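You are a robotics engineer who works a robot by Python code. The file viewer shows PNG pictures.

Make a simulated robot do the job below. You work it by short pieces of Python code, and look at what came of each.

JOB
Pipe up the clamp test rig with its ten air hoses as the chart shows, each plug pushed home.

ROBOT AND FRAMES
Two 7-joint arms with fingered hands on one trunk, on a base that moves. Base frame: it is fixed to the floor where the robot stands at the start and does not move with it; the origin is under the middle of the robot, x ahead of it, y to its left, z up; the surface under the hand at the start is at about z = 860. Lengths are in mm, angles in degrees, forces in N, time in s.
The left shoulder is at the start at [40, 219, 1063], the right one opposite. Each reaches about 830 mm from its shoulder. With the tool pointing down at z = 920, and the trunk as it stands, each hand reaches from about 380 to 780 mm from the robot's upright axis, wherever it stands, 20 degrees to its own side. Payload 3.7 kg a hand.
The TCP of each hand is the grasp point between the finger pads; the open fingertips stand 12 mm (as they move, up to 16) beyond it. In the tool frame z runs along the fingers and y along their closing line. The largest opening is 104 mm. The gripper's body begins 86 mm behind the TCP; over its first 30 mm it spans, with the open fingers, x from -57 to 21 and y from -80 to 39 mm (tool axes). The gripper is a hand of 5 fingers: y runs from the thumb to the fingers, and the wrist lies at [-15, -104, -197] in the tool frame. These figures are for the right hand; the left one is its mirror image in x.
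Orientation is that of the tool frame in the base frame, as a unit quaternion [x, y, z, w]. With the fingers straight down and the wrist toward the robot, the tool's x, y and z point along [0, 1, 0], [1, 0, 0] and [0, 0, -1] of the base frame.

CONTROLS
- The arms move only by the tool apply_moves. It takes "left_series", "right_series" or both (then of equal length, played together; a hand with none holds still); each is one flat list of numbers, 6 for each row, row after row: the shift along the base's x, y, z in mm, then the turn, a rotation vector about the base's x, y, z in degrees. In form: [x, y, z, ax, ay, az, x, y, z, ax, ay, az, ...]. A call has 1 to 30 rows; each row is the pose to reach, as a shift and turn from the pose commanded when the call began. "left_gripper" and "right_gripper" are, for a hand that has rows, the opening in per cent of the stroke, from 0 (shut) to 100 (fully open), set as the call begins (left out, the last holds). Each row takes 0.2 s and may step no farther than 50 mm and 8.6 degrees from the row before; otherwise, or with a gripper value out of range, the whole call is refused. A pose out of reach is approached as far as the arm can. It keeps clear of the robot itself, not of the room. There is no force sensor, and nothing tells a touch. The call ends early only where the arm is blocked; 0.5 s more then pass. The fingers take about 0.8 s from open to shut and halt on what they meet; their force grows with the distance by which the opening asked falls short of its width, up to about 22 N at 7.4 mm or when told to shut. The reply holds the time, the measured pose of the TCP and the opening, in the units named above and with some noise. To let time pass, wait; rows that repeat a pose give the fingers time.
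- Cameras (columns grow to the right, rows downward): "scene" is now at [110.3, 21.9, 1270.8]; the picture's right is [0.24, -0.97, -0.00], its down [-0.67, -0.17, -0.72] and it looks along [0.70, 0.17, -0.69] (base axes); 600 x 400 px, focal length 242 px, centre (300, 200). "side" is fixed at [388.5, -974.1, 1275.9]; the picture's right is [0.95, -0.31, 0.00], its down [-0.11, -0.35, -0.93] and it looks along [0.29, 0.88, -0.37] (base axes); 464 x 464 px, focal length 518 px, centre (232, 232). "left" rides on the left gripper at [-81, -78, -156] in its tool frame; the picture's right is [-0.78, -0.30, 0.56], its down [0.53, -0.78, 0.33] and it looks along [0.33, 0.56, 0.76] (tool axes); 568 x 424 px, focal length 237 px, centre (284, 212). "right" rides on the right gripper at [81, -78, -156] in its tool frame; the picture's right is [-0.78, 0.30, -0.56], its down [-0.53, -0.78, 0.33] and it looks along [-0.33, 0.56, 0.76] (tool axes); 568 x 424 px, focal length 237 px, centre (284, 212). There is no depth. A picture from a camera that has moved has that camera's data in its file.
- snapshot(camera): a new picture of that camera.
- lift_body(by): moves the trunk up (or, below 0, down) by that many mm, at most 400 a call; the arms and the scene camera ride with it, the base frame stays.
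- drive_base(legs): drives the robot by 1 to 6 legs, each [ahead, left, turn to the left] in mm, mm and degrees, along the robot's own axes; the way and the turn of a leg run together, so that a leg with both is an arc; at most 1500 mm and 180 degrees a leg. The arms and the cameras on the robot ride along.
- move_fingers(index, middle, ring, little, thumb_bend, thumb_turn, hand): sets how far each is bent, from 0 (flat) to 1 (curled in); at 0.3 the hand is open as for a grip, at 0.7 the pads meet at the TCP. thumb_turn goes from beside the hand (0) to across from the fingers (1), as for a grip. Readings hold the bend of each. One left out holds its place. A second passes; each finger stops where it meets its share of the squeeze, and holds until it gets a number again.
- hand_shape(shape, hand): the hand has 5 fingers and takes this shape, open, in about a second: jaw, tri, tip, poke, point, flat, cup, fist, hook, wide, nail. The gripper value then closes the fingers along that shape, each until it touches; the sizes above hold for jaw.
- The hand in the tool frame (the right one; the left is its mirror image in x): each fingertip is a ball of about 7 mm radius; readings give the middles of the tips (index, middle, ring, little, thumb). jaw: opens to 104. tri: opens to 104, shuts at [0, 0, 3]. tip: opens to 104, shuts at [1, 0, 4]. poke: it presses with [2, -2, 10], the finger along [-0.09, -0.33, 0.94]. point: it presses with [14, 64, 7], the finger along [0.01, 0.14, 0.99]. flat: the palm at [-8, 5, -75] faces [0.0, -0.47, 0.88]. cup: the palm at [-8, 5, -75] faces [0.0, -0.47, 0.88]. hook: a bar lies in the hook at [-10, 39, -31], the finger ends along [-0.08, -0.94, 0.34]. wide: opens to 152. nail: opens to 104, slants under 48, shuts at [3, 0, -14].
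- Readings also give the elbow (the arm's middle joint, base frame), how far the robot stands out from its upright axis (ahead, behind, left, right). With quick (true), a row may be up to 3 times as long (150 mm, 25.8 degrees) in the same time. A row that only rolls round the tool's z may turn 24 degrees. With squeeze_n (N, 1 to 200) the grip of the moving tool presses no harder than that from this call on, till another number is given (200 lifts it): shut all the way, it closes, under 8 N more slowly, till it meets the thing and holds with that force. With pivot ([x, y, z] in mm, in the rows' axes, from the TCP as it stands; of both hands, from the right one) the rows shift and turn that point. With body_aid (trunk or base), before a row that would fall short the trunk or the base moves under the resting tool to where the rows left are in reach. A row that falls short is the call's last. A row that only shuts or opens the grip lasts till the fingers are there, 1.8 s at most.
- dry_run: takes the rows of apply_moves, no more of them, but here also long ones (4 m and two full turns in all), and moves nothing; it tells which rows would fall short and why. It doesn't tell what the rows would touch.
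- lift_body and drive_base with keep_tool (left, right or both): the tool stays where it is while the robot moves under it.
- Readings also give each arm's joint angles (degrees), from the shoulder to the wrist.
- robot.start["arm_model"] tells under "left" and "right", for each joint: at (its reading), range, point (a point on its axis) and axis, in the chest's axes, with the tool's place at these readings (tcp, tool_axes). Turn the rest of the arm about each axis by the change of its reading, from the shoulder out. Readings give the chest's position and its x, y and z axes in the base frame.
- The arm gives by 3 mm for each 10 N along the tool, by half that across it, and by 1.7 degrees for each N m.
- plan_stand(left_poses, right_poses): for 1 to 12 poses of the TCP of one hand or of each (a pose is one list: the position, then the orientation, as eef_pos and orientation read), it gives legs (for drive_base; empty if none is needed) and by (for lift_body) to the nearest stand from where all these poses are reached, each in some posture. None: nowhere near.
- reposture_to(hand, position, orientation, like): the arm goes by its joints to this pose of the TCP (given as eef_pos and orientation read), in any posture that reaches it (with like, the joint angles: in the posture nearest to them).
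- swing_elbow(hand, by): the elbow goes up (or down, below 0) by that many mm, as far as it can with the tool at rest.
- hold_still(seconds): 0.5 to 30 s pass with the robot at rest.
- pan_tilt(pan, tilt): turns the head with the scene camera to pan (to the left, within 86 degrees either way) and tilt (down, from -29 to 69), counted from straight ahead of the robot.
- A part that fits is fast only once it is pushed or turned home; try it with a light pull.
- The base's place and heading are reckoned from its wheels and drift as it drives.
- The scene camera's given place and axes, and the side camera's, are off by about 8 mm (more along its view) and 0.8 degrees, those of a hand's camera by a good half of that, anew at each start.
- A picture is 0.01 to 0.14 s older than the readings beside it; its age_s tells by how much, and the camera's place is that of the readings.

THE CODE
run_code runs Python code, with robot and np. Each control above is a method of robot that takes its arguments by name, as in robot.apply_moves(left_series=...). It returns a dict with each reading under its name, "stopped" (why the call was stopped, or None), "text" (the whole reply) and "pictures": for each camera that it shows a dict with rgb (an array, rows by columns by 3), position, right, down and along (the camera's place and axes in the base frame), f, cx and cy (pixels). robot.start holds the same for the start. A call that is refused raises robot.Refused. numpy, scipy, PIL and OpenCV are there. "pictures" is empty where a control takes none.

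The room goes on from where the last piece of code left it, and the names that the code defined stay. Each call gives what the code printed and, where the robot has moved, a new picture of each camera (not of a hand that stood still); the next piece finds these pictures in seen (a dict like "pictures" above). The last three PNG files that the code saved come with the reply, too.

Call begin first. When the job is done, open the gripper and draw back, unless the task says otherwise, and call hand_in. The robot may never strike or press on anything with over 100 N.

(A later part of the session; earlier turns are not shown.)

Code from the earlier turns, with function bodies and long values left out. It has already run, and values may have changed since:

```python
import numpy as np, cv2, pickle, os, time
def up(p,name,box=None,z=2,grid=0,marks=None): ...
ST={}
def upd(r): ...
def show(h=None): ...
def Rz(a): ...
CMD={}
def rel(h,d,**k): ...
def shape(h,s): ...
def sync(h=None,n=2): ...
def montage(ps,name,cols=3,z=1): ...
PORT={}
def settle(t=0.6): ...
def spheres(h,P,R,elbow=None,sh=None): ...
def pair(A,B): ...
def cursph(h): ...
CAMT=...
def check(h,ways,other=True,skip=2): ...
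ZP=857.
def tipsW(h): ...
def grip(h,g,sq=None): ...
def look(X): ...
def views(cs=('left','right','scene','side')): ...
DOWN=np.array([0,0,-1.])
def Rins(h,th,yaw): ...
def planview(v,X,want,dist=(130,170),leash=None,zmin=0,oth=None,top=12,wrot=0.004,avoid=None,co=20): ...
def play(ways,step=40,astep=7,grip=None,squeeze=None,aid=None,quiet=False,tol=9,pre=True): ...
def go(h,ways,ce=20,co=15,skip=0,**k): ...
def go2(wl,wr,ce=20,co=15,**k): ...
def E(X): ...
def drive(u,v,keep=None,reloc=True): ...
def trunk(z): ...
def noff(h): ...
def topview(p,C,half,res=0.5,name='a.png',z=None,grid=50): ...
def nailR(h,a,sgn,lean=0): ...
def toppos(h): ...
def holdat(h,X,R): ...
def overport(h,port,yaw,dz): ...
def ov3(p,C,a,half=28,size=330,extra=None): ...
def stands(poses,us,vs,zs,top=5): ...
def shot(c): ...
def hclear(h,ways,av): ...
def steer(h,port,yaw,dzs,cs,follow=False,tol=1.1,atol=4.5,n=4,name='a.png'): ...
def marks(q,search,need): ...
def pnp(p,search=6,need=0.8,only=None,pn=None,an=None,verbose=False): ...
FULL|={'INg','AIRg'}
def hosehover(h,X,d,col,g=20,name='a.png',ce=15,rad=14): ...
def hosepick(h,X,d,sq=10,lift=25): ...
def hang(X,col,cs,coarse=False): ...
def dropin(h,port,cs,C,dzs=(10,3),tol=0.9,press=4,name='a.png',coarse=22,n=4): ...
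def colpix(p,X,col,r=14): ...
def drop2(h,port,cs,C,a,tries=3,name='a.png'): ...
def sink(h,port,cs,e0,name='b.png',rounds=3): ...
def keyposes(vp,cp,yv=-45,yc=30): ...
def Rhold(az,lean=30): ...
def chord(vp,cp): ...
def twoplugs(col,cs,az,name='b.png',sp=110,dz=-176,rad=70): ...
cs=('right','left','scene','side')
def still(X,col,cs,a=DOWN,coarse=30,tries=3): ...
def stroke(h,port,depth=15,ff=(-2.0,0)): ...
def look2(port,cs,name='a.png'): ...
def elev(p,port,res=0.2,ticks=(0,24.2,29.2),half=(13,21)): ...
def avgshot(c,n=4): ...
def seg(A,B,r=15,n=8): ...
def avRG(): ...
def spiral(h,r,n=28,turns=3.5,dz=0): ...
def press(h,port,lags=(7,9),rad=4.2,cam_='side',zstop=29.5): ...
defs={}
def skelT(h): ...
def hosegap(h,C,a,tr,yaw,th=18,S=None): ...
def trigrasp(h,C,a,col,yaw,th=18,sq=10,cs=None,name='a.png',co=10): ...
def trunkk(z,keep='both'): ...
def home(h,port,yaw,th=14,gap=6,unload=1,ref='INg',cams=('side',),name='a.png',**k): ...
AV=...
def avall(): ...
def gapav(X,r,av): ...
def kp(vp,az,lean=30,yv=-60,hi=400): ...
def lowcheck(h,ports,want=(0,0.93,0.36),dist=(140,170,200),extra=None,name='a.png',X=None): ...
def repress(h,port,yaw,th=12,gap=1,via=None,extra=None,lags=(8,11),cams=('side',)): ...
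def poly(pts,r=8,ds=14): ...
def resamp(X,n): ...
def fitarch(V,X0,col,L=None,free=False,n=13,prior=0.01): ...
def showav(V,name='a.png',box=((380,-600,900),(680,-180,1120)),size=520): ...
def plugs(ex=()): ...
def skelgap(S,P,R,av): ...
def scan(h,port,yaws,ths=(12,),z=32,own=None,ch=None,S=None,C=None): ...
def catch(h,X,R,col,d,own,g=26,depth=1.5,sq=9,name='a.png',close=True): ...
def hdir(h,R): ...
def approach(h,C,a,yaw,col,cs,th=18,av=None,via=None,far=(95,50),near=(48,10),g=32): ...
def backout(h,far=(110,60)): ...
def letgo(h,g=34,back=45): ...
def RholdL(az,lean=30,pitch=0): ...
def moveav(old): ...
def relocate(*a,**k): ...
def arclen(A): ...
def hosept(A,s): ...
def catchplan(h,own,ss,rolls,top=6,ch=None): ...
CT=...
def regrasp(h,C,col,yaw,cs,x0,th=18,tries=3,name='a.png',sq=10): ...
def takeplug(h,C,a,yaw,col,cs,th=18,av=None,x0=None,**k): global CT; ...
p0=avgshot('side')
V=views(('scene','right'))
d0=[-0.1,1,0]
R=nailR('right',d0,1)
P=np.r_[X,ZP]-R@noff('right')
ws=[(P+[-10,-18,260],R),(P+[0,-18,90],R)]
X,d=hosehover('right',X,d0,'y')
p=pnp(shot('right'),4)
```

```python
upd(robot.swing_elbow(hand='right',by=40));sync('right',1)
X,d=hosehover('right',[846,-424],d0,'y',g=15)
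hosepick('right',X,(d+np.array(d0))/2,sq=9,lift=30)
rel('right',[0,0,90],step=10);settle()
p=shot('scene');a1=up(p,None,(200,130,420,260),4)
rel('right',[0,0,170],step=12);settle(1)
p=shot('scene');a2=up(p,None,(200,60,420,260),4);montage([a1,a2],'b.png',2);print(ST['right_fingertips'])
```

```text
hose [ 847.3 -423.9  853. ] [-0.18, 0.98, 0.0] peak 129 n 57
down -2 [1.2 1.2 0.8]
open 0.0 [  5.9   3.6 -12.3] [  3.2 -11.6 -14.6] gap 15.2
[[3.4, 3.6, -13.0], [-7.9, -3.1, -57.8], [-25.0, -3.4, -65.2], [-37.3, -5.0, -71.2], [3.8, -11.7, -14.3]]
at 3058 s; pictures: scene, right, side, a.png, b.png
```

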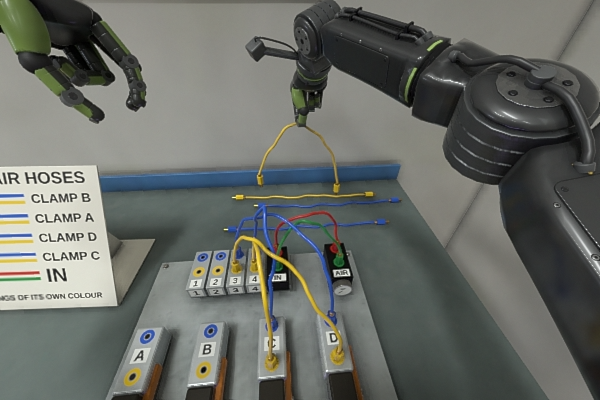

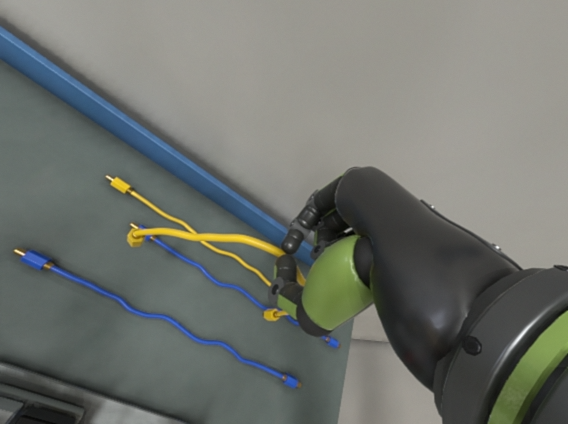

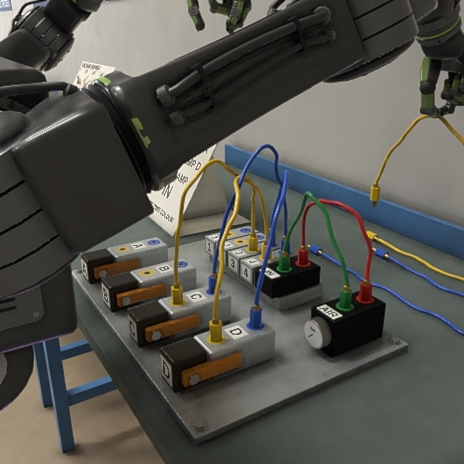

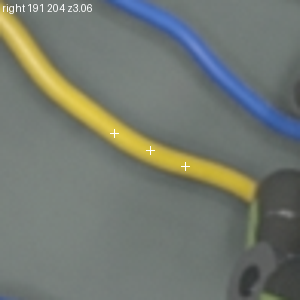

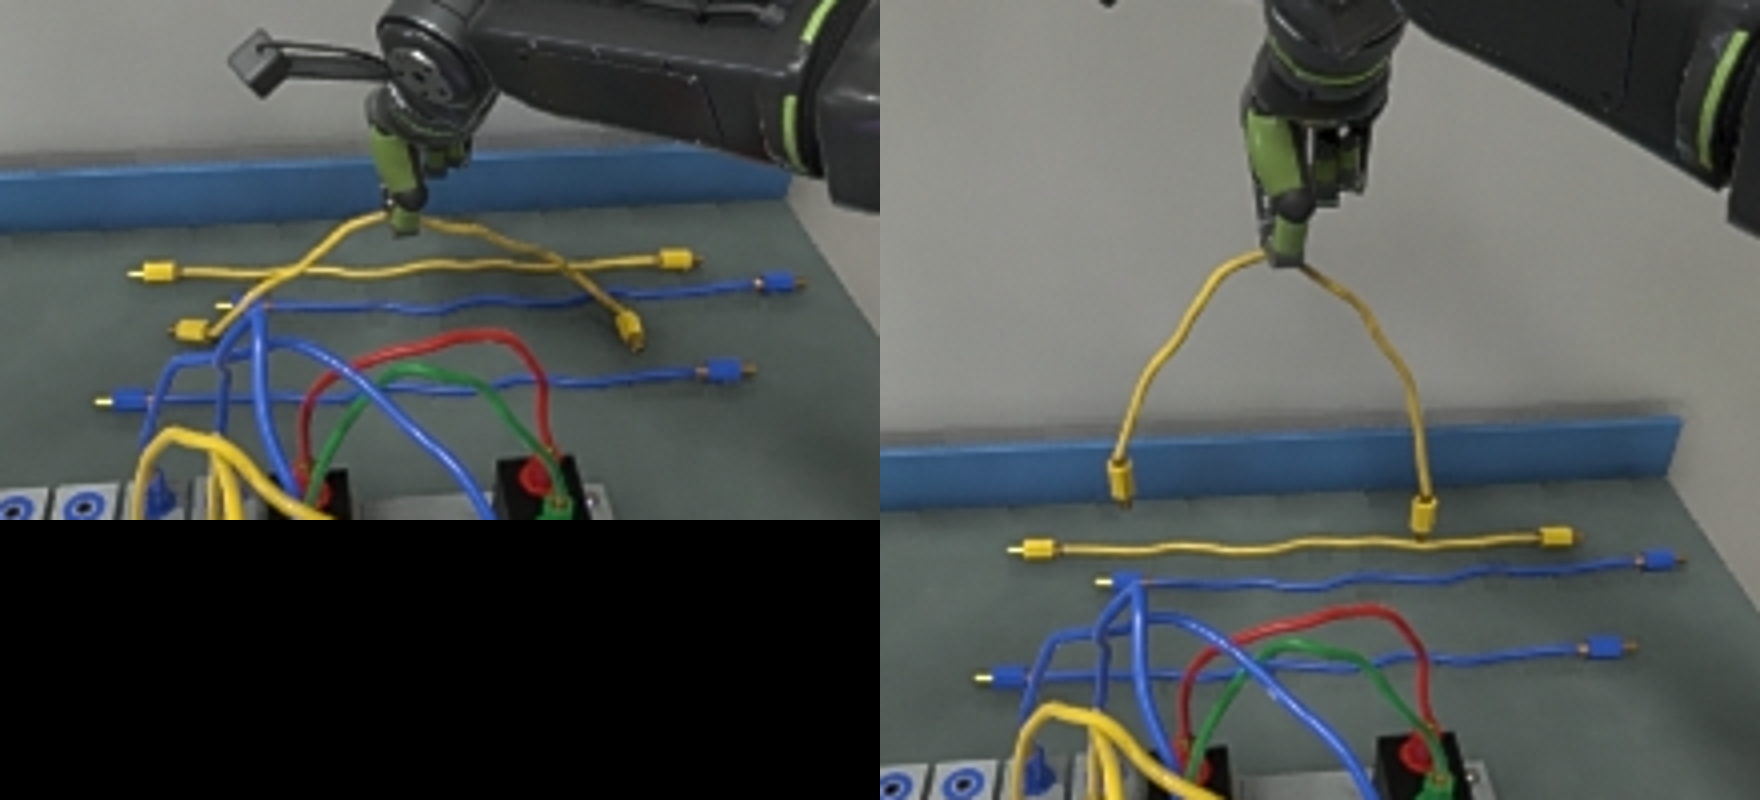

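```python
trunk(1310);Xp=toppos('right');print(Xp)
go('right',holdat('right',[760,-450,1355],CMD['right'][1]),step=15)
port='2y';az=8
o=stands(kp(port,az,30,-50,430),[40,80,120,160],[-440,-390,-340,-290],[1260,1320],5)
```

```text
[ 845.6 -420.6 1211.9]
(35, 120, -440, 1260, [37, 39, 35, 37, 52])
(34, 120, -390, 1320, [40, 36, 34, 36, 49])
(33, 120, -440, 1320, [40, 36, 33, 33, 51])
(32, 120, -340, 1320, [37, 33, 32, 37, 48])
(31, 120, -390, 1260, [45, 35, 31, 40, 52])
at 3067 s; pictures: scene, right, left, side
```

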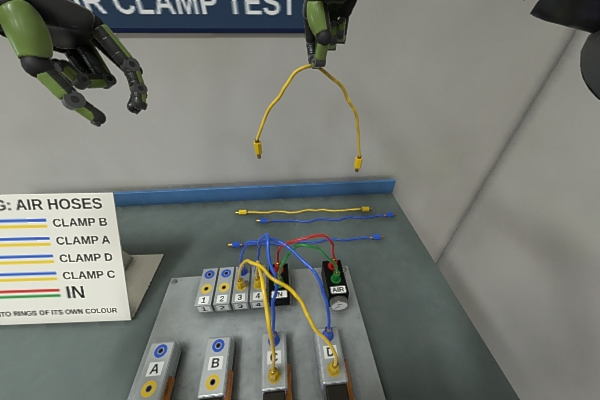

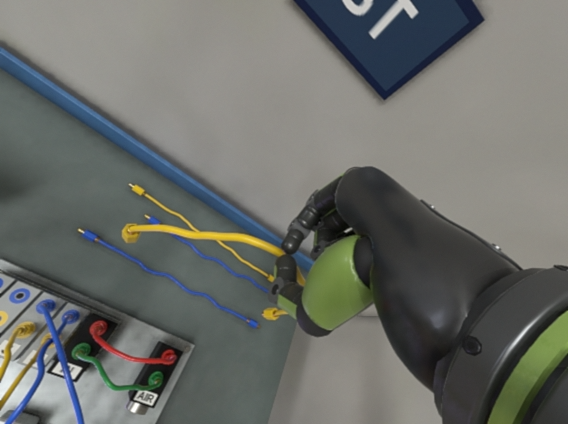

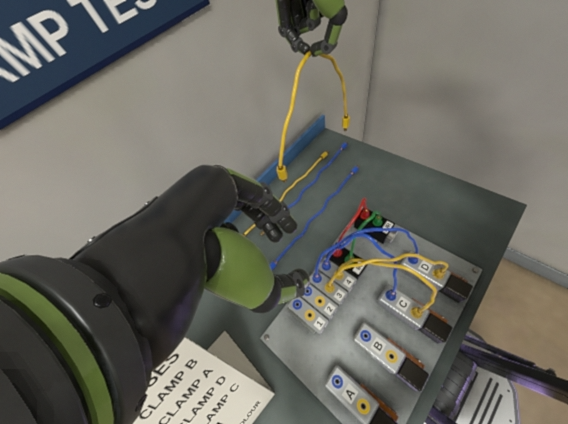

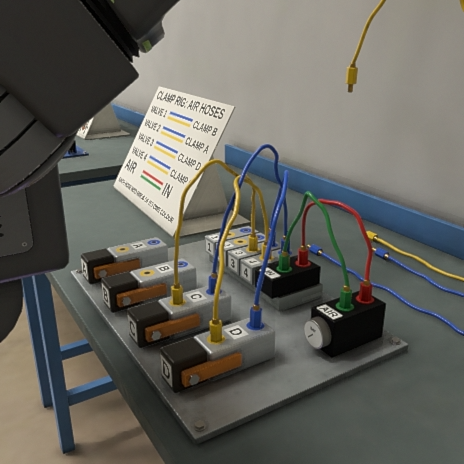

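```python
drive(120,-400);go('left',(E([610,-140,1270]),Rins('left',18,-45)));sync()
w=holdat('right',PORT[port]+[-85,5,435],Rhold(az,30));check('right',[w]);go('right',w,step=20,astep=5);settle(2)
look(E([560,-330,1080]))
out=twoplugs('y',cs,az)
```

```text
rig at [-3.11, 67.51, 0.0, 5.52] marks 15 rms 0.05 base [ 121.2 -400.2    0. ]
right ikerr 0.0 env (281.2, 'wall', 11) other (152.1, (10, 4)) q [104.3  23.1 -66.   91.9 125.7 -53.9 -18.8] elb [ 490.2 -675.9 1315. ]
back [ 605.5 -230.4 1141.5] rel [  99.4   24.3 -206.8] axis [-0.03, -0.02, -1.0] fit 0.35 n168 ['right', 'left', 'scene', 'side']
front [ 397.3 -267.2 1202.6] rel [-108.8  -12.6 -145.7] axis [-0.02, 0.04, -1.0] fit 0.29 n106 ['right', 'left', 'scene']
at 3087 s; pictures: scene, right, left, side, b.png
```

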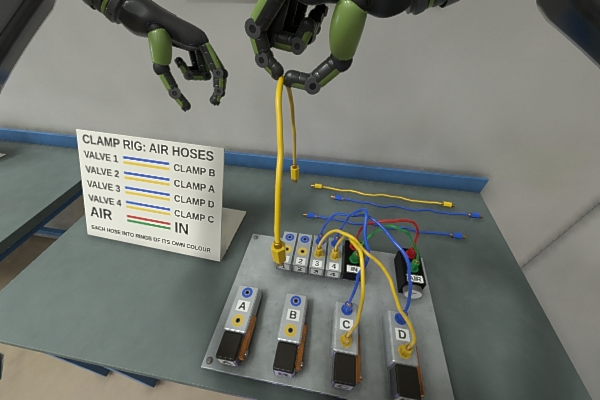

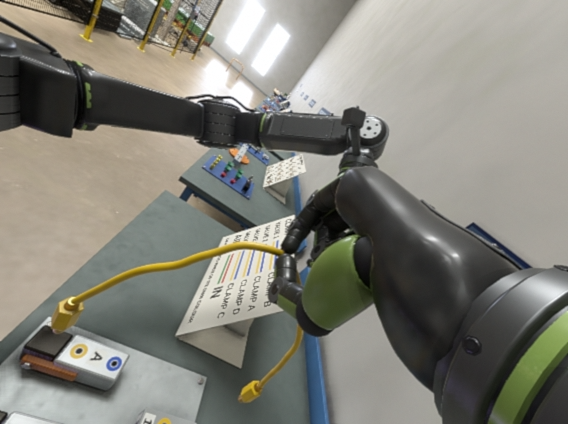

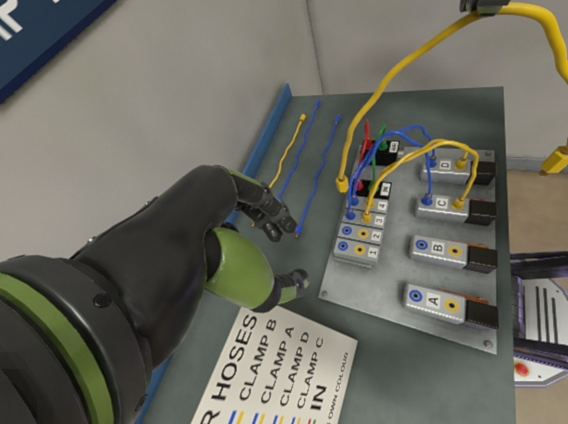

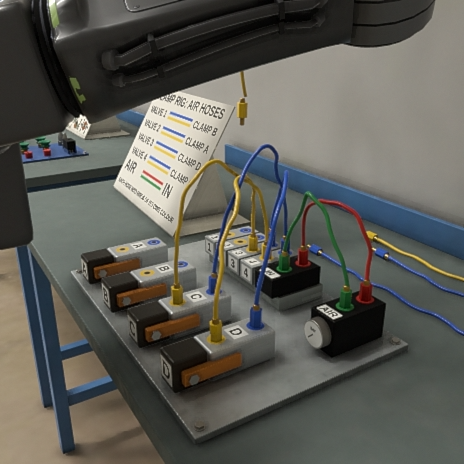

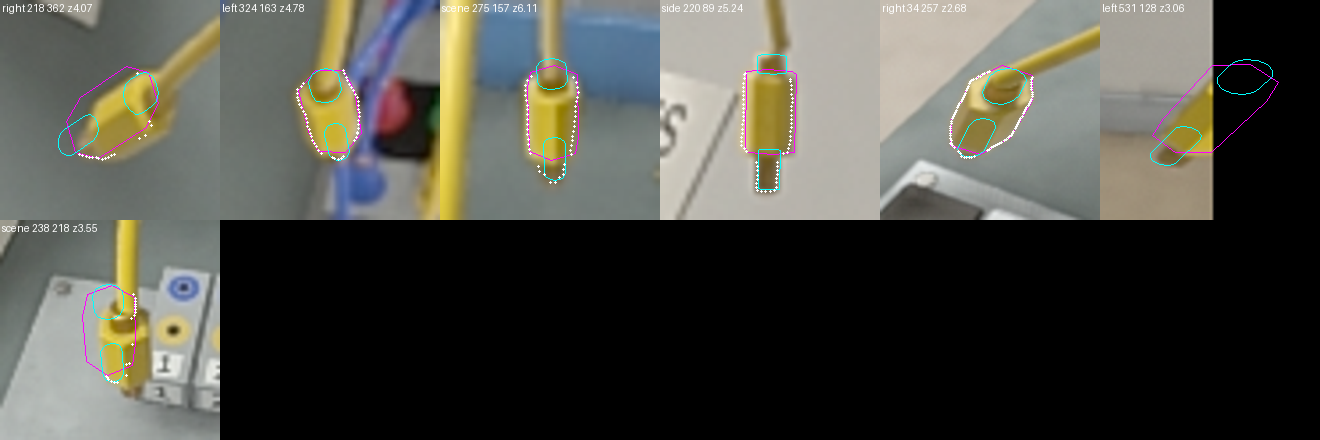

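```python
relp=np.array([99,24,-207.]);Xh=PORT[port]+[14,20,52]-relp
w=[holdat('right',Xh+[0,0,170],Rhold(az,30)),holdat('right',Xh,Rhold(az,30))]
print(hclear('right',w,avall()));go('right',w,step=14,astep=4);settle(1.5)
upd(robot.swing_elbow(hand='right',by=100));sync();look(E([560,-330,960]));settle(1)
C,a,V=still(PORT[port]+[14,20,52],'y',cs,DOWN,25)
Xp=toppos('right');AV[port]=fitarch(V,np.array([C+[0,0,17],C*0.55+Xp*0.45+[20,4,10],Xp,Xp+Rz(az)@[-70,0,-40],Xp+Rz(az)@[-109,0,-130]]),'y',free=True,L=400,thru=(222,Xp),caps=(10,4))
montage([ov3(p,C,a,45,260) for p in V.values()],'b.png',4)
scan('left',port,range(-75,-14,15),(18,),own=port,C=C);scan('left',port,range(-75,-14,15),(14,),own=port)
for yaw in(-60,-45,-30):
    R=Rins('left',18,yaw);print(yaw,pair(spheres('left',C-R@CT,R),cursph('right')))
```

```text
94.5
plug [ 612.2 -240.4  969.9] axis [0.04, 0.03, -1.0] fit 0.52 n161/14 ['right', 'left', 'scene', 'side']
y len 403 apex [ 498.4 -262.9 1175.6] cost 230
18 -75 {'3b': (15, 15)} mg 38 env (45.3, 'chart')
18 -60 {'3b': (18, 18)} mg 48 env (56.0, 'chart')
18 -45 {'3b': (20, 20)} mg 50 env (66.3, 'valves')
18 -30 {'2y': (8, 8)} mg 42 env (66.3, 'valves')
18 -15 {'2y': (-14, -14)} mg 34 env (66.3, 'valves')
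14 -75 {'3y': (0, 0), '3b': (10, 2), '2y': (-9, -9), 'plugs': (6, 6)} mg 45 env (45.6, 'valves')
14 -60 {'3y': (5, 5), '3b': (9, 9), '2y': (-11, -11), 'plugs': (7, 7)} mg 52 env (45.6, 'valves')
14 -45 {'3y': (10, 10), '3b': (13, 13), '2y': (-11, -11), 'plugs': (9, 9)} mg 43 env (45.6, 'valves')
14 -30 {'3y': (15, 15), '3b': (13, 13), '2y': (-10, -10), 'plugs': (14, 14)} mg 36 env (45.6, 'valves')
14 -15 {'3b': (17, 17), '2y': (-9, -9), 'plugs': (19, 19)} mg 30 env (45.6, 'valves')
-60 (36.1, (17, 0))
-45 (12.8, (17, 0))
-30 (-8.7, (17, 0))
at 3101 s; pictures: scene, right, side, b.png
```

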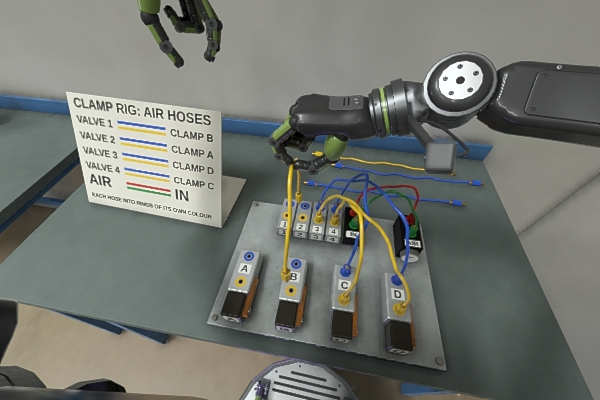

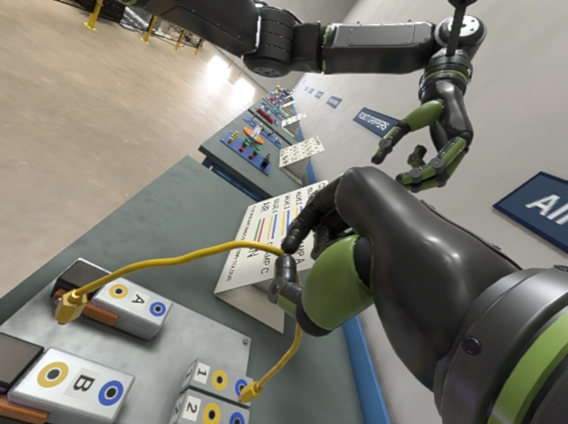

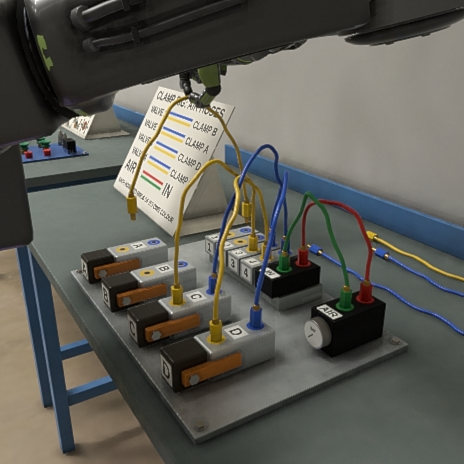

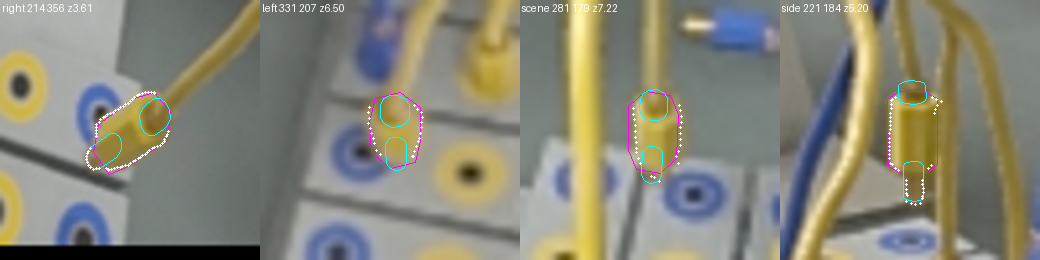

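```python
yaw=-56;oth=np.vstack([A for k,A in AV.items() if k!=port])
C,a=takeplug('left',C,a,yaw,'y',cs,av=oth)
yaw=-52
go2([overport('left',port,yaw,15)],[(CMD['right'][0]+[-6,-38,-48],CMD['right'][1])],ce=4,step=12);settle()
print('chord',np.linalg.norm(toppos('right')-PORT[port]-[0,0,30]),pair(cursph('left'),cursph('right')))
e,V=steer('left',port,yaw,[9,3],cs)
```

```text
hose clearance 62.1 pair at grasp (22.4, (17, 0))
plug [ 613.2 -241.2  969.7] axis [0.01, -0.02, -1.0] fit 0.39 n194/23 ['right', 'left', 'scene', 'side']
left c [ 1.5 -2.2  6.3] th 19.3 ph -1.6 open 32.9 tips y [ 22.9  23.6 -23.8] rings [8, 12, 13, 6] fit 0.39 n187 sd [0.5 0.5]
left c [2.2 0.4 4.7] th 18.8 ph -1.4 open 32.9 tips y [ 22.9  23.6 -23.8] rings [8, 12, 13, 6] fit 0.38 n189 sd [0.5 0.4]
left c [-0.9  1.   6.3] th 18.7 ph -1.2 open 32.9 tips y [ 22.9  23.6 -23.8] rings [8, 12, 13, 6] fit 0.40 n190 sd [0.5 0.5]
left c [-2.9 -0.5  6.5] th 11.1 ph -1.6 open 6.4 tips y [ 11.1   4.7 -12.8] rings [8, 13, 13, 6] fit 0.28 n104 sd [1.1 1.4]
plug [ 612.8 -239.5  969.6] axis [-0.01, -0.01, -1.0] fit 0.41 n194/11 ['right', 'left', 'scene', 'side']
left c [-0.3 -0.2  3.9] th 18.2 ph -0.2 open 33.7 tips y [ 24.3  24.3 -24.7] rings [8, 11, 13, 6] fit 0.39 n191 sd [0.5 0.4]
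left c [ 1.4 -0.7  6.6] th 18.1 ph -0.4 open 33.7 tips y [ 24.3  24.3 -24.7] rings [8, 11, 13, 5] fit 0.38 n194 sd [0.5 0.4]
left c [ 0.9 -2.5  5.9] th 13.1 ph -3.7 open 7.4 tips y [  5.9   9.5 -14. ] rings [8, 11, 13, 5] fit 0.51 n90 sd [1.3 0.7]
plug [ 613.1 -238.8  969.6] axis [0.0, -0.0, -1.0] fit 0.34 n191/14 ['right', 'left', 'scene', 'side']
left c [-0.6  0.1  5.3] th 18.0 ph -0.2 open 35.3 tips y [ 24.8  24.6 -24.6] rings [8, 12, 13, 5] fit 0.33 n191 sd [0.4 0.4]
left c [-0.6 -0.   5.4] th 17.8 ph -0.1 open 35.3 tips y [ 24.8  24.6 -24.6] rings [8, 12, 13, 6] fit 0.34 n191 sd [0.4 0.4]
left c [0.  3.  5.7] th 17.8 ph 0.0 open 35.3 tips y [ 24.8  24.6 -24.6] rings [8, 12, 13, 5] fit 0.34 n192 sd [0.5 0.5]
left c [0.8 0.  4.4] th 17.9 ph -0.4 open 35.3 tips y [ 24.8  24.6 -24.6] rings [8, 12, 13, 5] fit 0.35 n191 sd [0.5 0.4]
left c [-0.2 -1.4  5. ] th 16.3 ph -2.6 open 4.4 tips y [  8.7  10.5 -14.5] rings [8, 13, 13, 5] fit 0.27 n100 sd [0.6 0.6]
chord 205.29131476222597 (37.8, (17, 2))
tip-port [-0.8 -1.5 15.1] tilt 2.0 c [ 0.1 -1.3  4.5] th 15 ph -4 fit 0.34 n65 lag [-1.7 -0.5 -0.2] [7, 12, 13, 5]
tip-port [ 1.  -0.7  8.9] tilt 1.5 c [-1.2 -0.8  4.1] th 15 ph -4 fit 0.27 n56 lag [-0.2 -1.1 -0. ] [6, 11, 13, 5]
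tip-port [-0.6  0.   4.3] tilt 1.0 c [ 1.  -0.1  5.1] th 17 ph -3 fit 0.29 n42 lag [-3.1 -0.7  1.1] [7, 11, 13, 5]
tip-port [ 0.4 -0.4  2.5] tilt 3.2 c [ 0.4 -1.6  4.6] th 14 ph -5 fit 0.31 n39 lag [-1.3 -1.7  0.3] [7, 11, 13, 5]
tip-port [ 0.4 -0.5  2.6] tilt 3.3 c [ 0.5 -1.7  4.5] th 13 ph -5 fit 0.44 n41 lag [-0.7 -2.1  0.1] [7, 11, 13, 5]
=> e [ 0.7 -0.6  2.5] tilt 2.4
at 3155 s; pictures: scene, right, left, side, b.png, a.png
```

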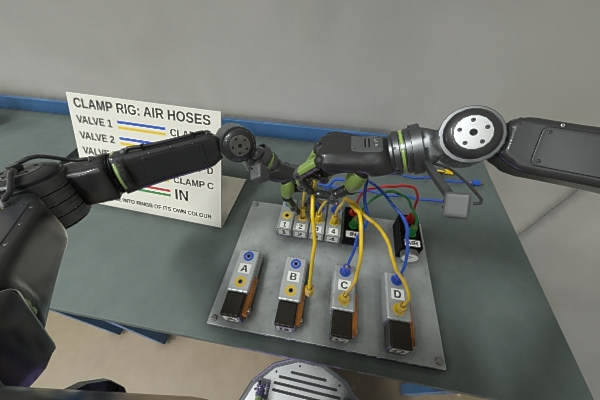

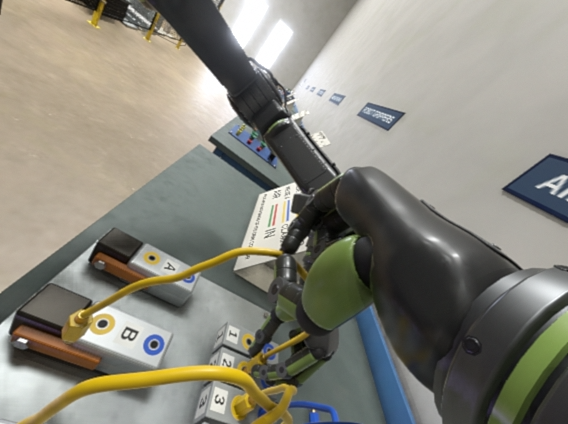

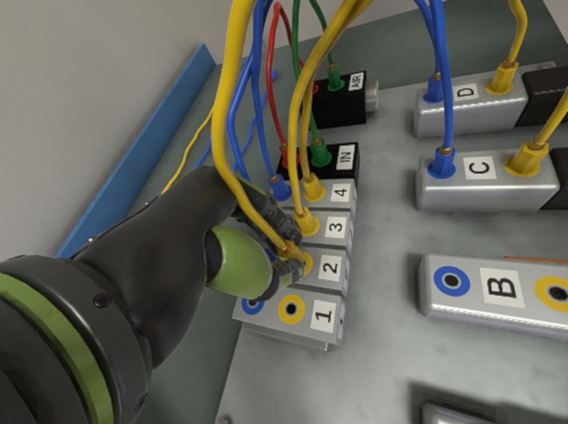

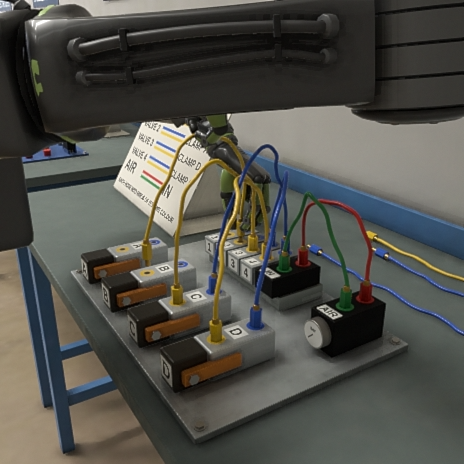

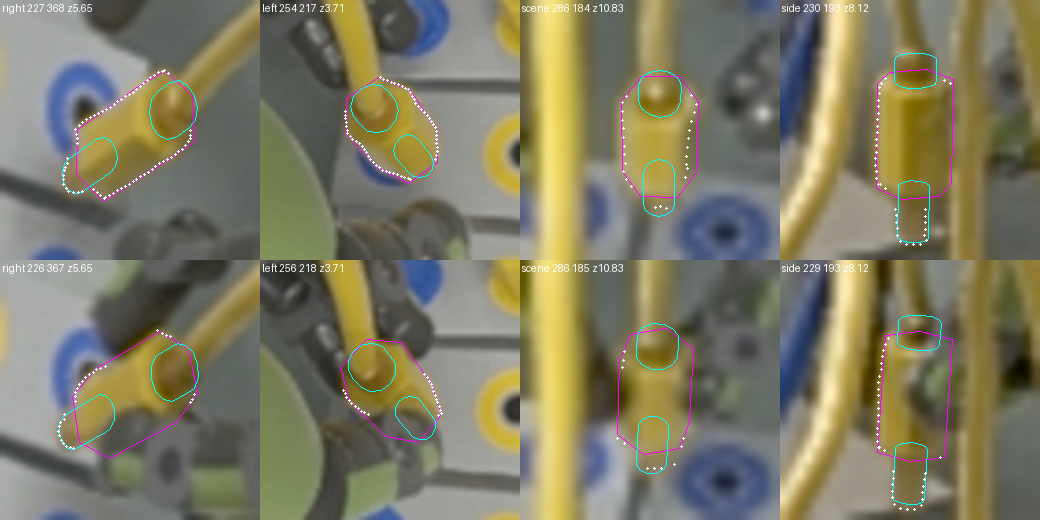

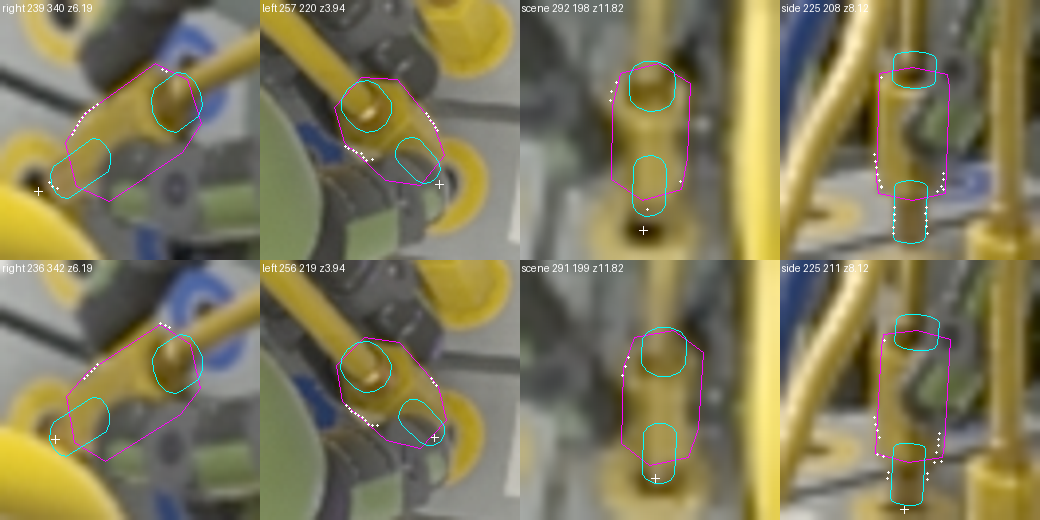

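```python
e=sink('left',port,cs,e)
if e[2]<-3.5 and np.linalg.norm(e[:2])<2.8:
    home('left',port,yaw,th=14,gap=min(12+e[2],6),cams=('side',),ref='3y',lags=(7,9,11),zstop=29.0)
    FULL.add(port);backout('left',(70,50));settle();sync()
    V=views(cs);Xp=toppos('right')
    AV[port]=fitarch(V,np.array([PORT[port]+[0,0,30],PORT[port]*0.5+Xp*0.5+[25,10,25],Xp,Xp+Rz(az)@[-70,0,-40],Xp+Rz(az)@[-109,0,-130]]),'y',free=True,L=400,thru=(222,Xp),caps=(10,4))
    for want in((0,0.96,0.26),(-0.5,0.83,0.26),(0.5,0.83,0.26)):
        w=planview('left',PORT[port]+[0,0,10],want,dist=(110,140,180),avoid=avall()+[0,0,0,8])
        if w: cp=w[0]+w[1]@CAMT['left'][0];print(cp-PORT[port],hclear('left',[w],avall()))
```

```text
[-2.5  2.4 -1.8] lag 2.2 | [-0.6 -1.  -4.4] lag 2.4 | [-1.3 -0.7 -6.9] lag 2.5
tip-port [ 0.  -0.4 -5.6] tilt 2.3 c [ 1.4 -1.6  3. ] th 14 ph -3 fit 0.36 n31 lag [-3.  -1.5  2.9] [6, 11, 12, 5]
c[-0.3 -2. ] z39.1 | p lag7 z37.1 r9.9 c[ 0.8 -0.2] | w lag7 z36.2 r9.2 c[ 2.1 -0.2] | p lag8 z35.7 r9.9 c[ 0.5 -0.7] | w lag6 z31.9 r11.3 c[0.6 3.3] | p lag10 z31.5 r9.4 c[ 3.  -1.3] | w lag9 z29.8 r10.2 c[-1.4  2.1]
Traceback (most recent call last):
  File "code302", line 3, in <module>
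    home('left',port,yaw,th=14,gap=min(12+e[2],6),cams=('side',),ref='3y',lags=(7,9,11),zstop=29.0)
    ~~~~^^^^^^^^^^^^^^^^^^^^^^^^^^^^^^^^^^^^^^^^^^^^^^^^^^^^^^^^^^^^^^^^^^^^^^^^^^^^^^^^^^^^^^^^^^^
RuntimeError: stopped: left short [-6.   6.5  5.7] [ 0.3 -0.1  0.1] q [70.1, 45.7, -79.7, 98.7, 93.3, -52.7, -6.8]
at 3211 s; pictures: scene, left, side, b.png
```

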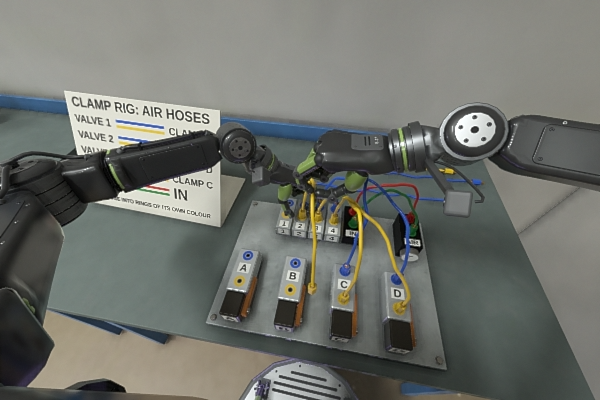

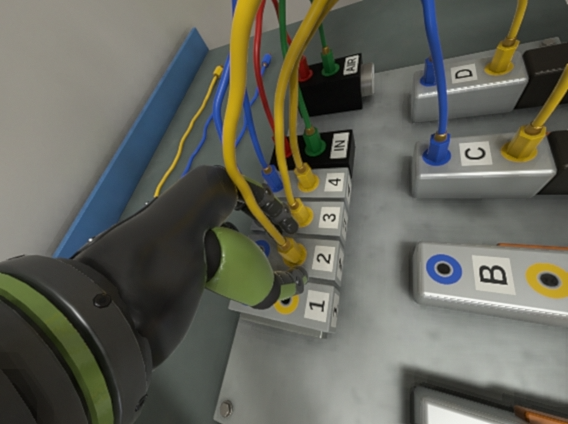

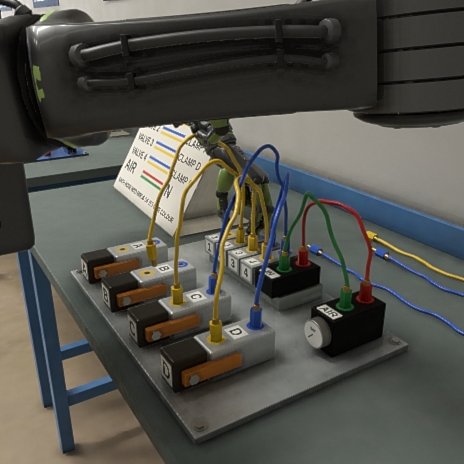

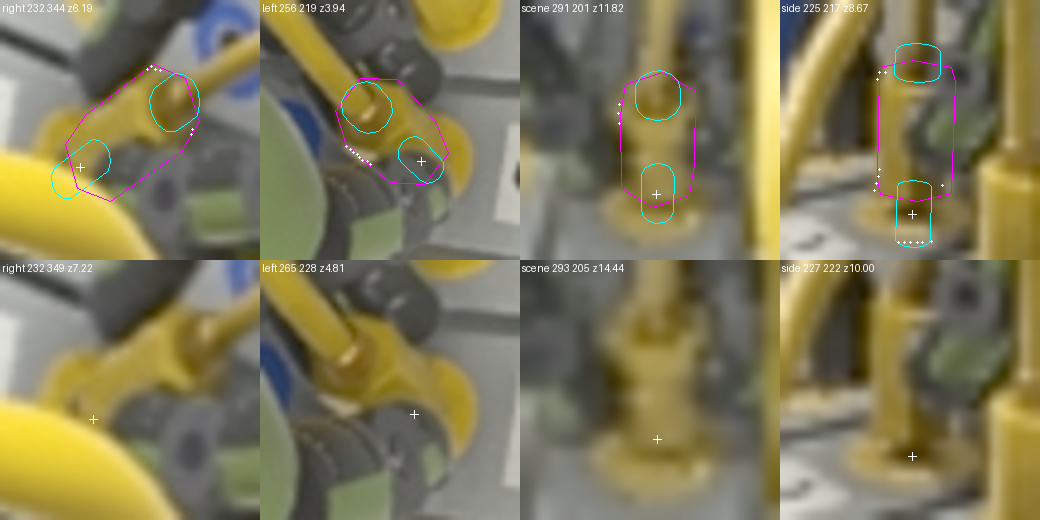

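```python
print(toppos('left')-PORT[port],tipsW('left')[[0,1,4]]-PORT[port],PORT['3y']-PORT[port])
play({'left':[(CMD['left'][0]+[-6,9,8],CMD['left'][1])]},step=6,tol=20,pre=False);settle();sync('left',1)
print(tipsW('left')[[0,1,4]]-PORT[port])
FULL.add(port);backout('left',(70,50));settle();sync()
p=avgshot('side');montage([elev(p,k,0.1) for k in('2y','3y','4y')],'a.png',4)
V=views(cs);Xp=toppos('right')
AV[port]=fitarch(V,np.array([PORT[port]+[0,0,30],PORT[port]*0.5+Xp*0.5+[25,10,25],Xp,Xp+Rz(az)@[-70,0,-40],Xp+Rz(az)@[-109,0,-130]]),'y',free=True,L=400,thru=(222,Xp),caps=(10,4))
for want in((0,0.96,0.26),(-0.5,0.83,0.26),(0.5,0.83,0.26)):
    w=planview('left',PORT[port]+[0,0,10],want,dist=(110,140,180),avoid=avall()+[0,0,0,8])
    if w: cp=w[0]+w[1]@CAMT['left'][0];print(cp-PORT[port],hclear('left',[w],avall()))
```

```text
[-8.8  1.3 24.4] [[  1.4 -18.5  24.3]
 [ 17.6 -13.8  18.4]
 [-19.1  21.1  24.5]] [  4.5 -39.7   0. ]
[[ -5.   -9.2  35.6]
 [  9.5   0.2  29.6]
 [-21.8  27.8  34.6]]
y len 402 apex [ 497.3 -298.3 1126.1] cost 135
view left (75, -15, -15, (0.75, -0.4), 110) off 30 P [ 730.6 -260.4  900. ] {'env': np.float64(26.0), 'oth': np.float64(90.0), 'mg': np.float64(51.0), 'el': array([ 397.,   -5., 1097.])}
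[-0.6 77.3 88.2] 46.6
view left (45, -15, -60, (0.75, 0.1), 180) off 10 P [ 663.7 -191.7  998.4] {'env': np.float64(38.0), 'oth': np.float64(100.0), 'mg': np.float64(28.0), 'el': array([229.,  42., 997.])}
[-109.7  129.1   70.6] 62.7
view left (105, -15, -15, (0.75, -0.4), 110) off 30 P [ 709.5 -328.5  900. ] {'env': np.float64(28.0), 'oth': np.float64(91.0), 'mg': np.float64(32.0), 'el': array([ 443., -100., 1113.])}
[38.1 67.3 88.2] 14.7
at 3223 s; pictures: scene, left, side, a.png
```

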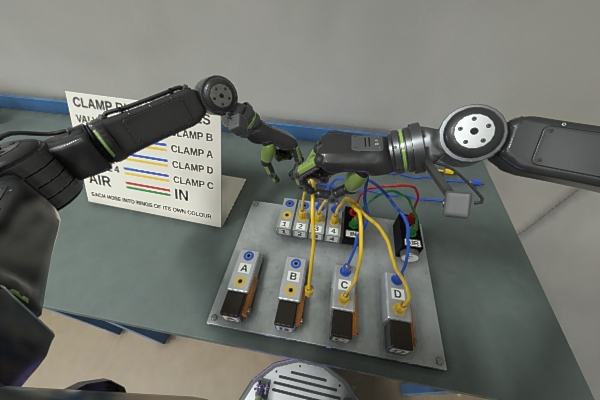

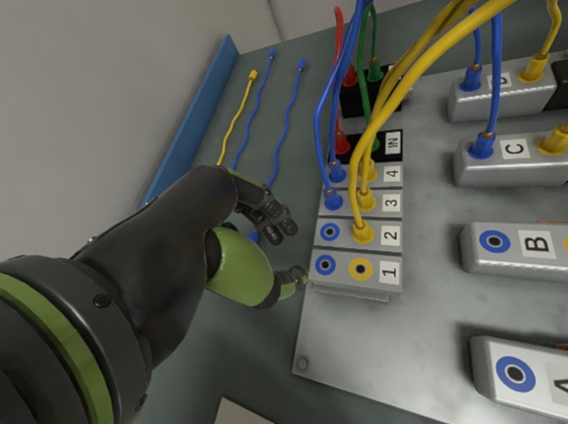

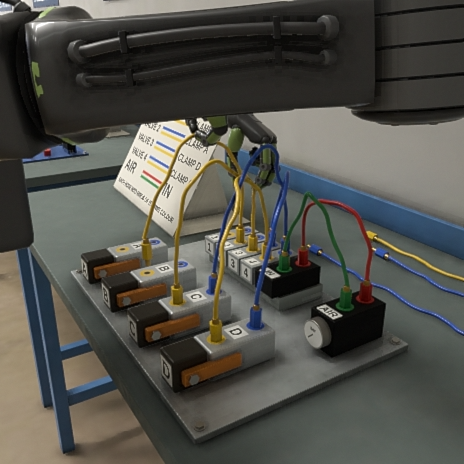

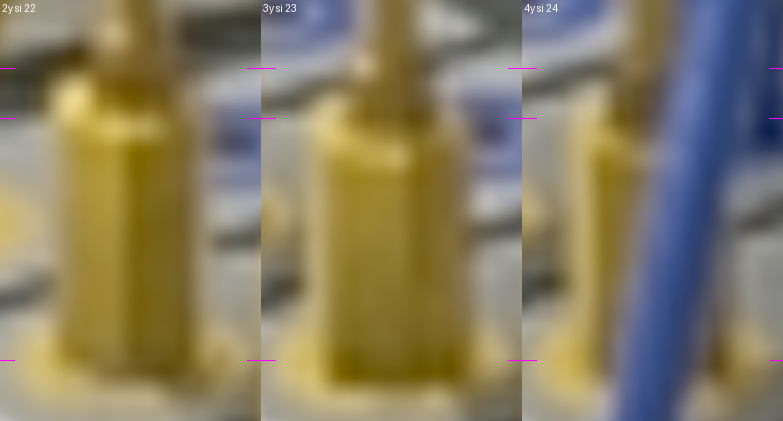

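```python
src=open('/workdir/runs/start0/lib60.py').read()
i=src.index('def repress');rp_=src[i:].replace("grip(h,24);settle(0.5)\n    for c in cams","opengrip(h);settle(0.5)\n    for c in cams")
s57=open('/workdir/runs/start0/lib57.py').read();i=s57.index('def home');j=s57.index('def lowcheck')
hm=s57[i:j].replace("ims=press(h,port,**k);grip(h,24)","ims=press(h,port,**k);opengrip(h)").replace("    if unload: rel(h,[0,0,unload],step=4)\n    grip(h,24);settle(0.5)","    if unload: rel(h,[0,0,unload],step=4)\n    opengrip(h)")
src='''
def opengrip(h,g=24):
    play({h:[CMD[h]]},grip=g,tol=25,pre=False);settle(0.5);sync(h,1)
'''+hm+rp_
open('/workdir/runs/start0/lib63.py','w').write(src);exec(src)
repress('left',port,-48,th=12,gap=3,lags=(5,7,9),far=(60,40),zstop=28.5)
p=avgshot('side');montage([elev(p,k,0.1) for k in('2y','3y','4y')],'a.png',4)
```

```text
hose clearance 24.5
c[-0.3  0.3] z36.9 | p lag2 z33.1 r9.4 c[ 1.3 -2. ] | w lag2 z32.1 r8.6 c[2.  0.1] | p lag4 z29.9 r9.2 c[-2.2  1.8] | w lag4 z29.0 r8.9 c[-1.5  1.8] | p lag9 z28.3 r8.5 c[-0.9  0.8]
at 3264 s; pictures: scene, left, side, b.png, a.png
```

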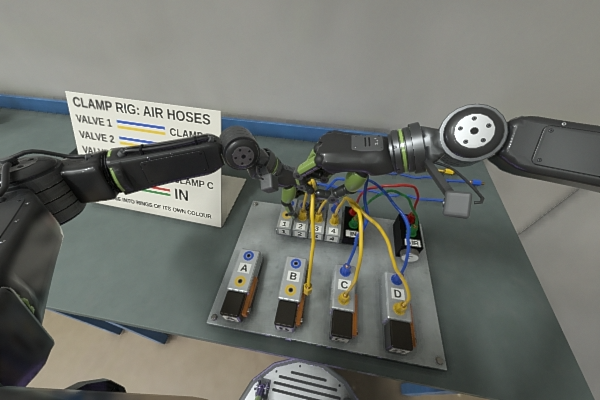

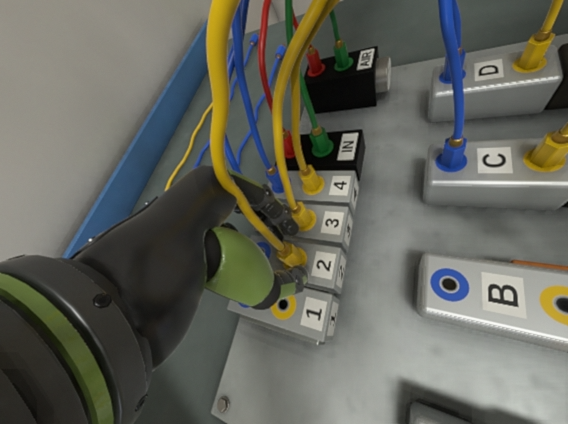

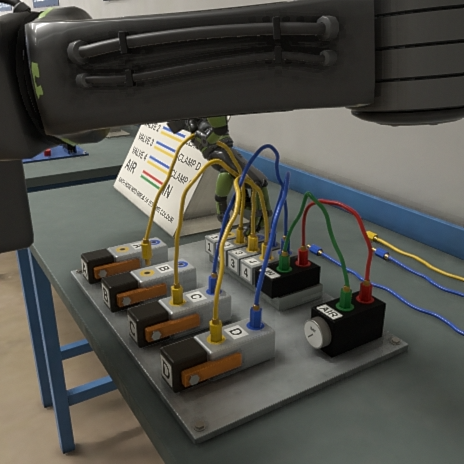

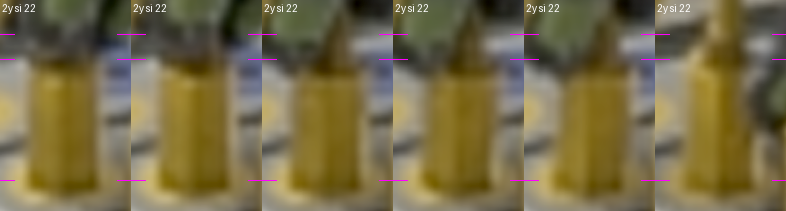

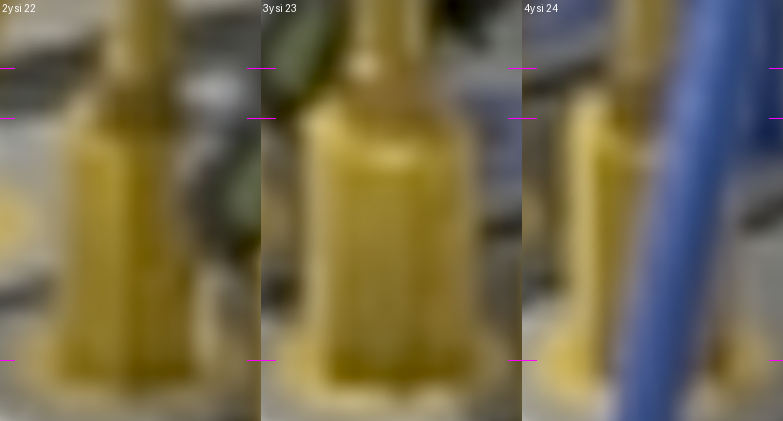

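```python
backout('left',(70,50));settle();sync()
p=lowcheck('left',[port],want=(-0.5,0.83,0.26),dist=(150,180));montage([elev(p,k,0.1) for k in('2y','3y','3b','4y')],'c.png',5)
```

```text
view left (45, -15, -60, (0.75, 0.1), 180) off 10 P [ 663.7 -191.7  998.4] {'env': np.float64(38.0), 'oth': np.float64(81.0), 'mg': np.float64(29.0), 'el': array([229.,  39., 997.])}
hose clearance 52.4
at 3273 s; pictures: scene, left, side, a.png, c.png
```

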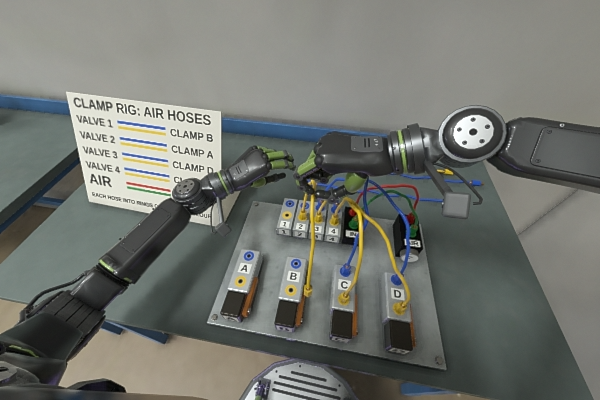

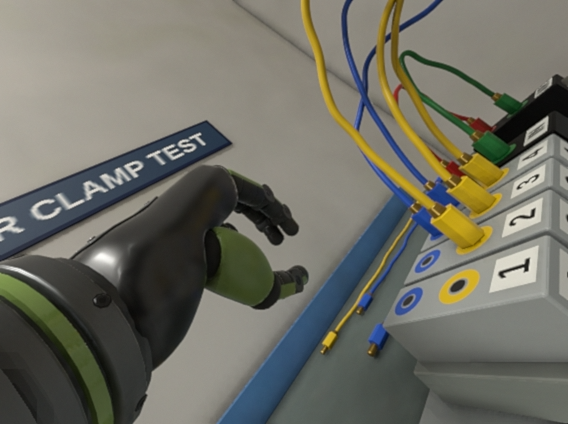

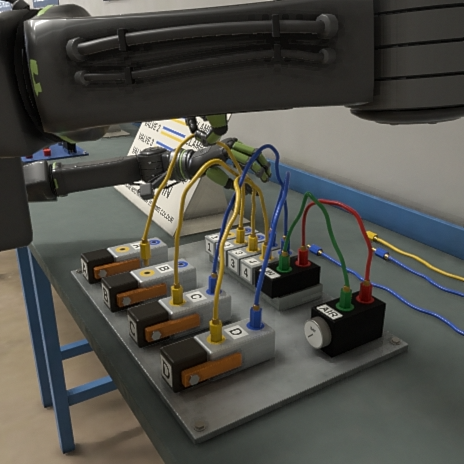

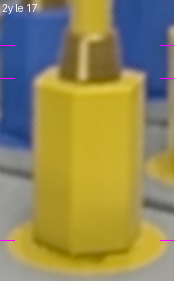

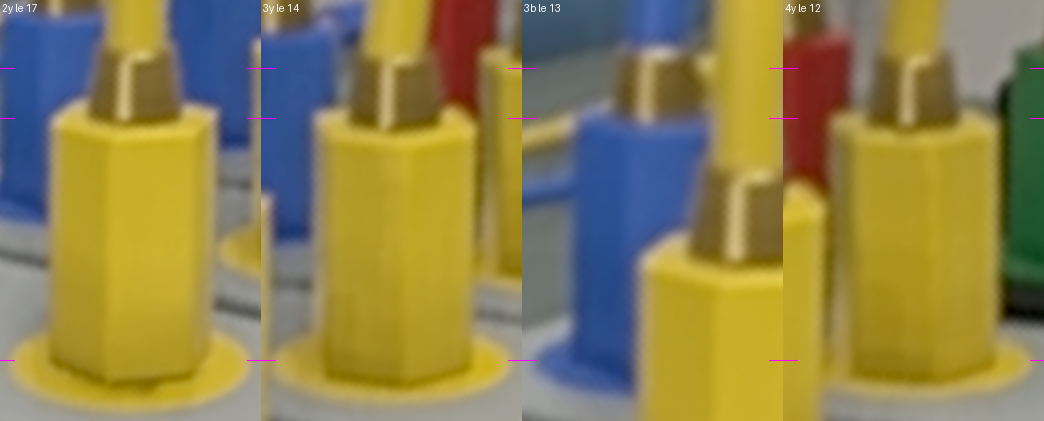

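```python
src=defs['press'][1].replace("CMD[h][0]+[0,0,lag+1]","CMD[h][0]+[0,0,max(lag-6,0)]")
open('/workdir/runs/start0/lib63.py','a').write('\n'+src+'\n');exec(src)
VW=(CMD['left'][0].copy(),CMD['left'][1].copy())
repress('left',port,-48,th=12,gap=1,lags=(7,10),far=(60,40),zstop=27)
backout('left',(70,50));go('left',VW,ce=10);settle(0.8);p=avgshot('left');montage([elev(p,k,0.1) for k in('2y','3y','3b','4y')],'c.png',5)
```

```text
hose clearance 24.5
c[-0.9  0.5] z33.7 | p lag8 z33.5 r9.3 c[ 2.9 -3.8] | w lag6 z32.0 r8.7 c[-0.2 -0.1] | p lag8 z29.4 r8.6 c[0.3 0. ] | w lag10 z30.9 r8.4 c[0.5 0.2]
at 3317 s; pictures: scene, side, b.png, c.png
```

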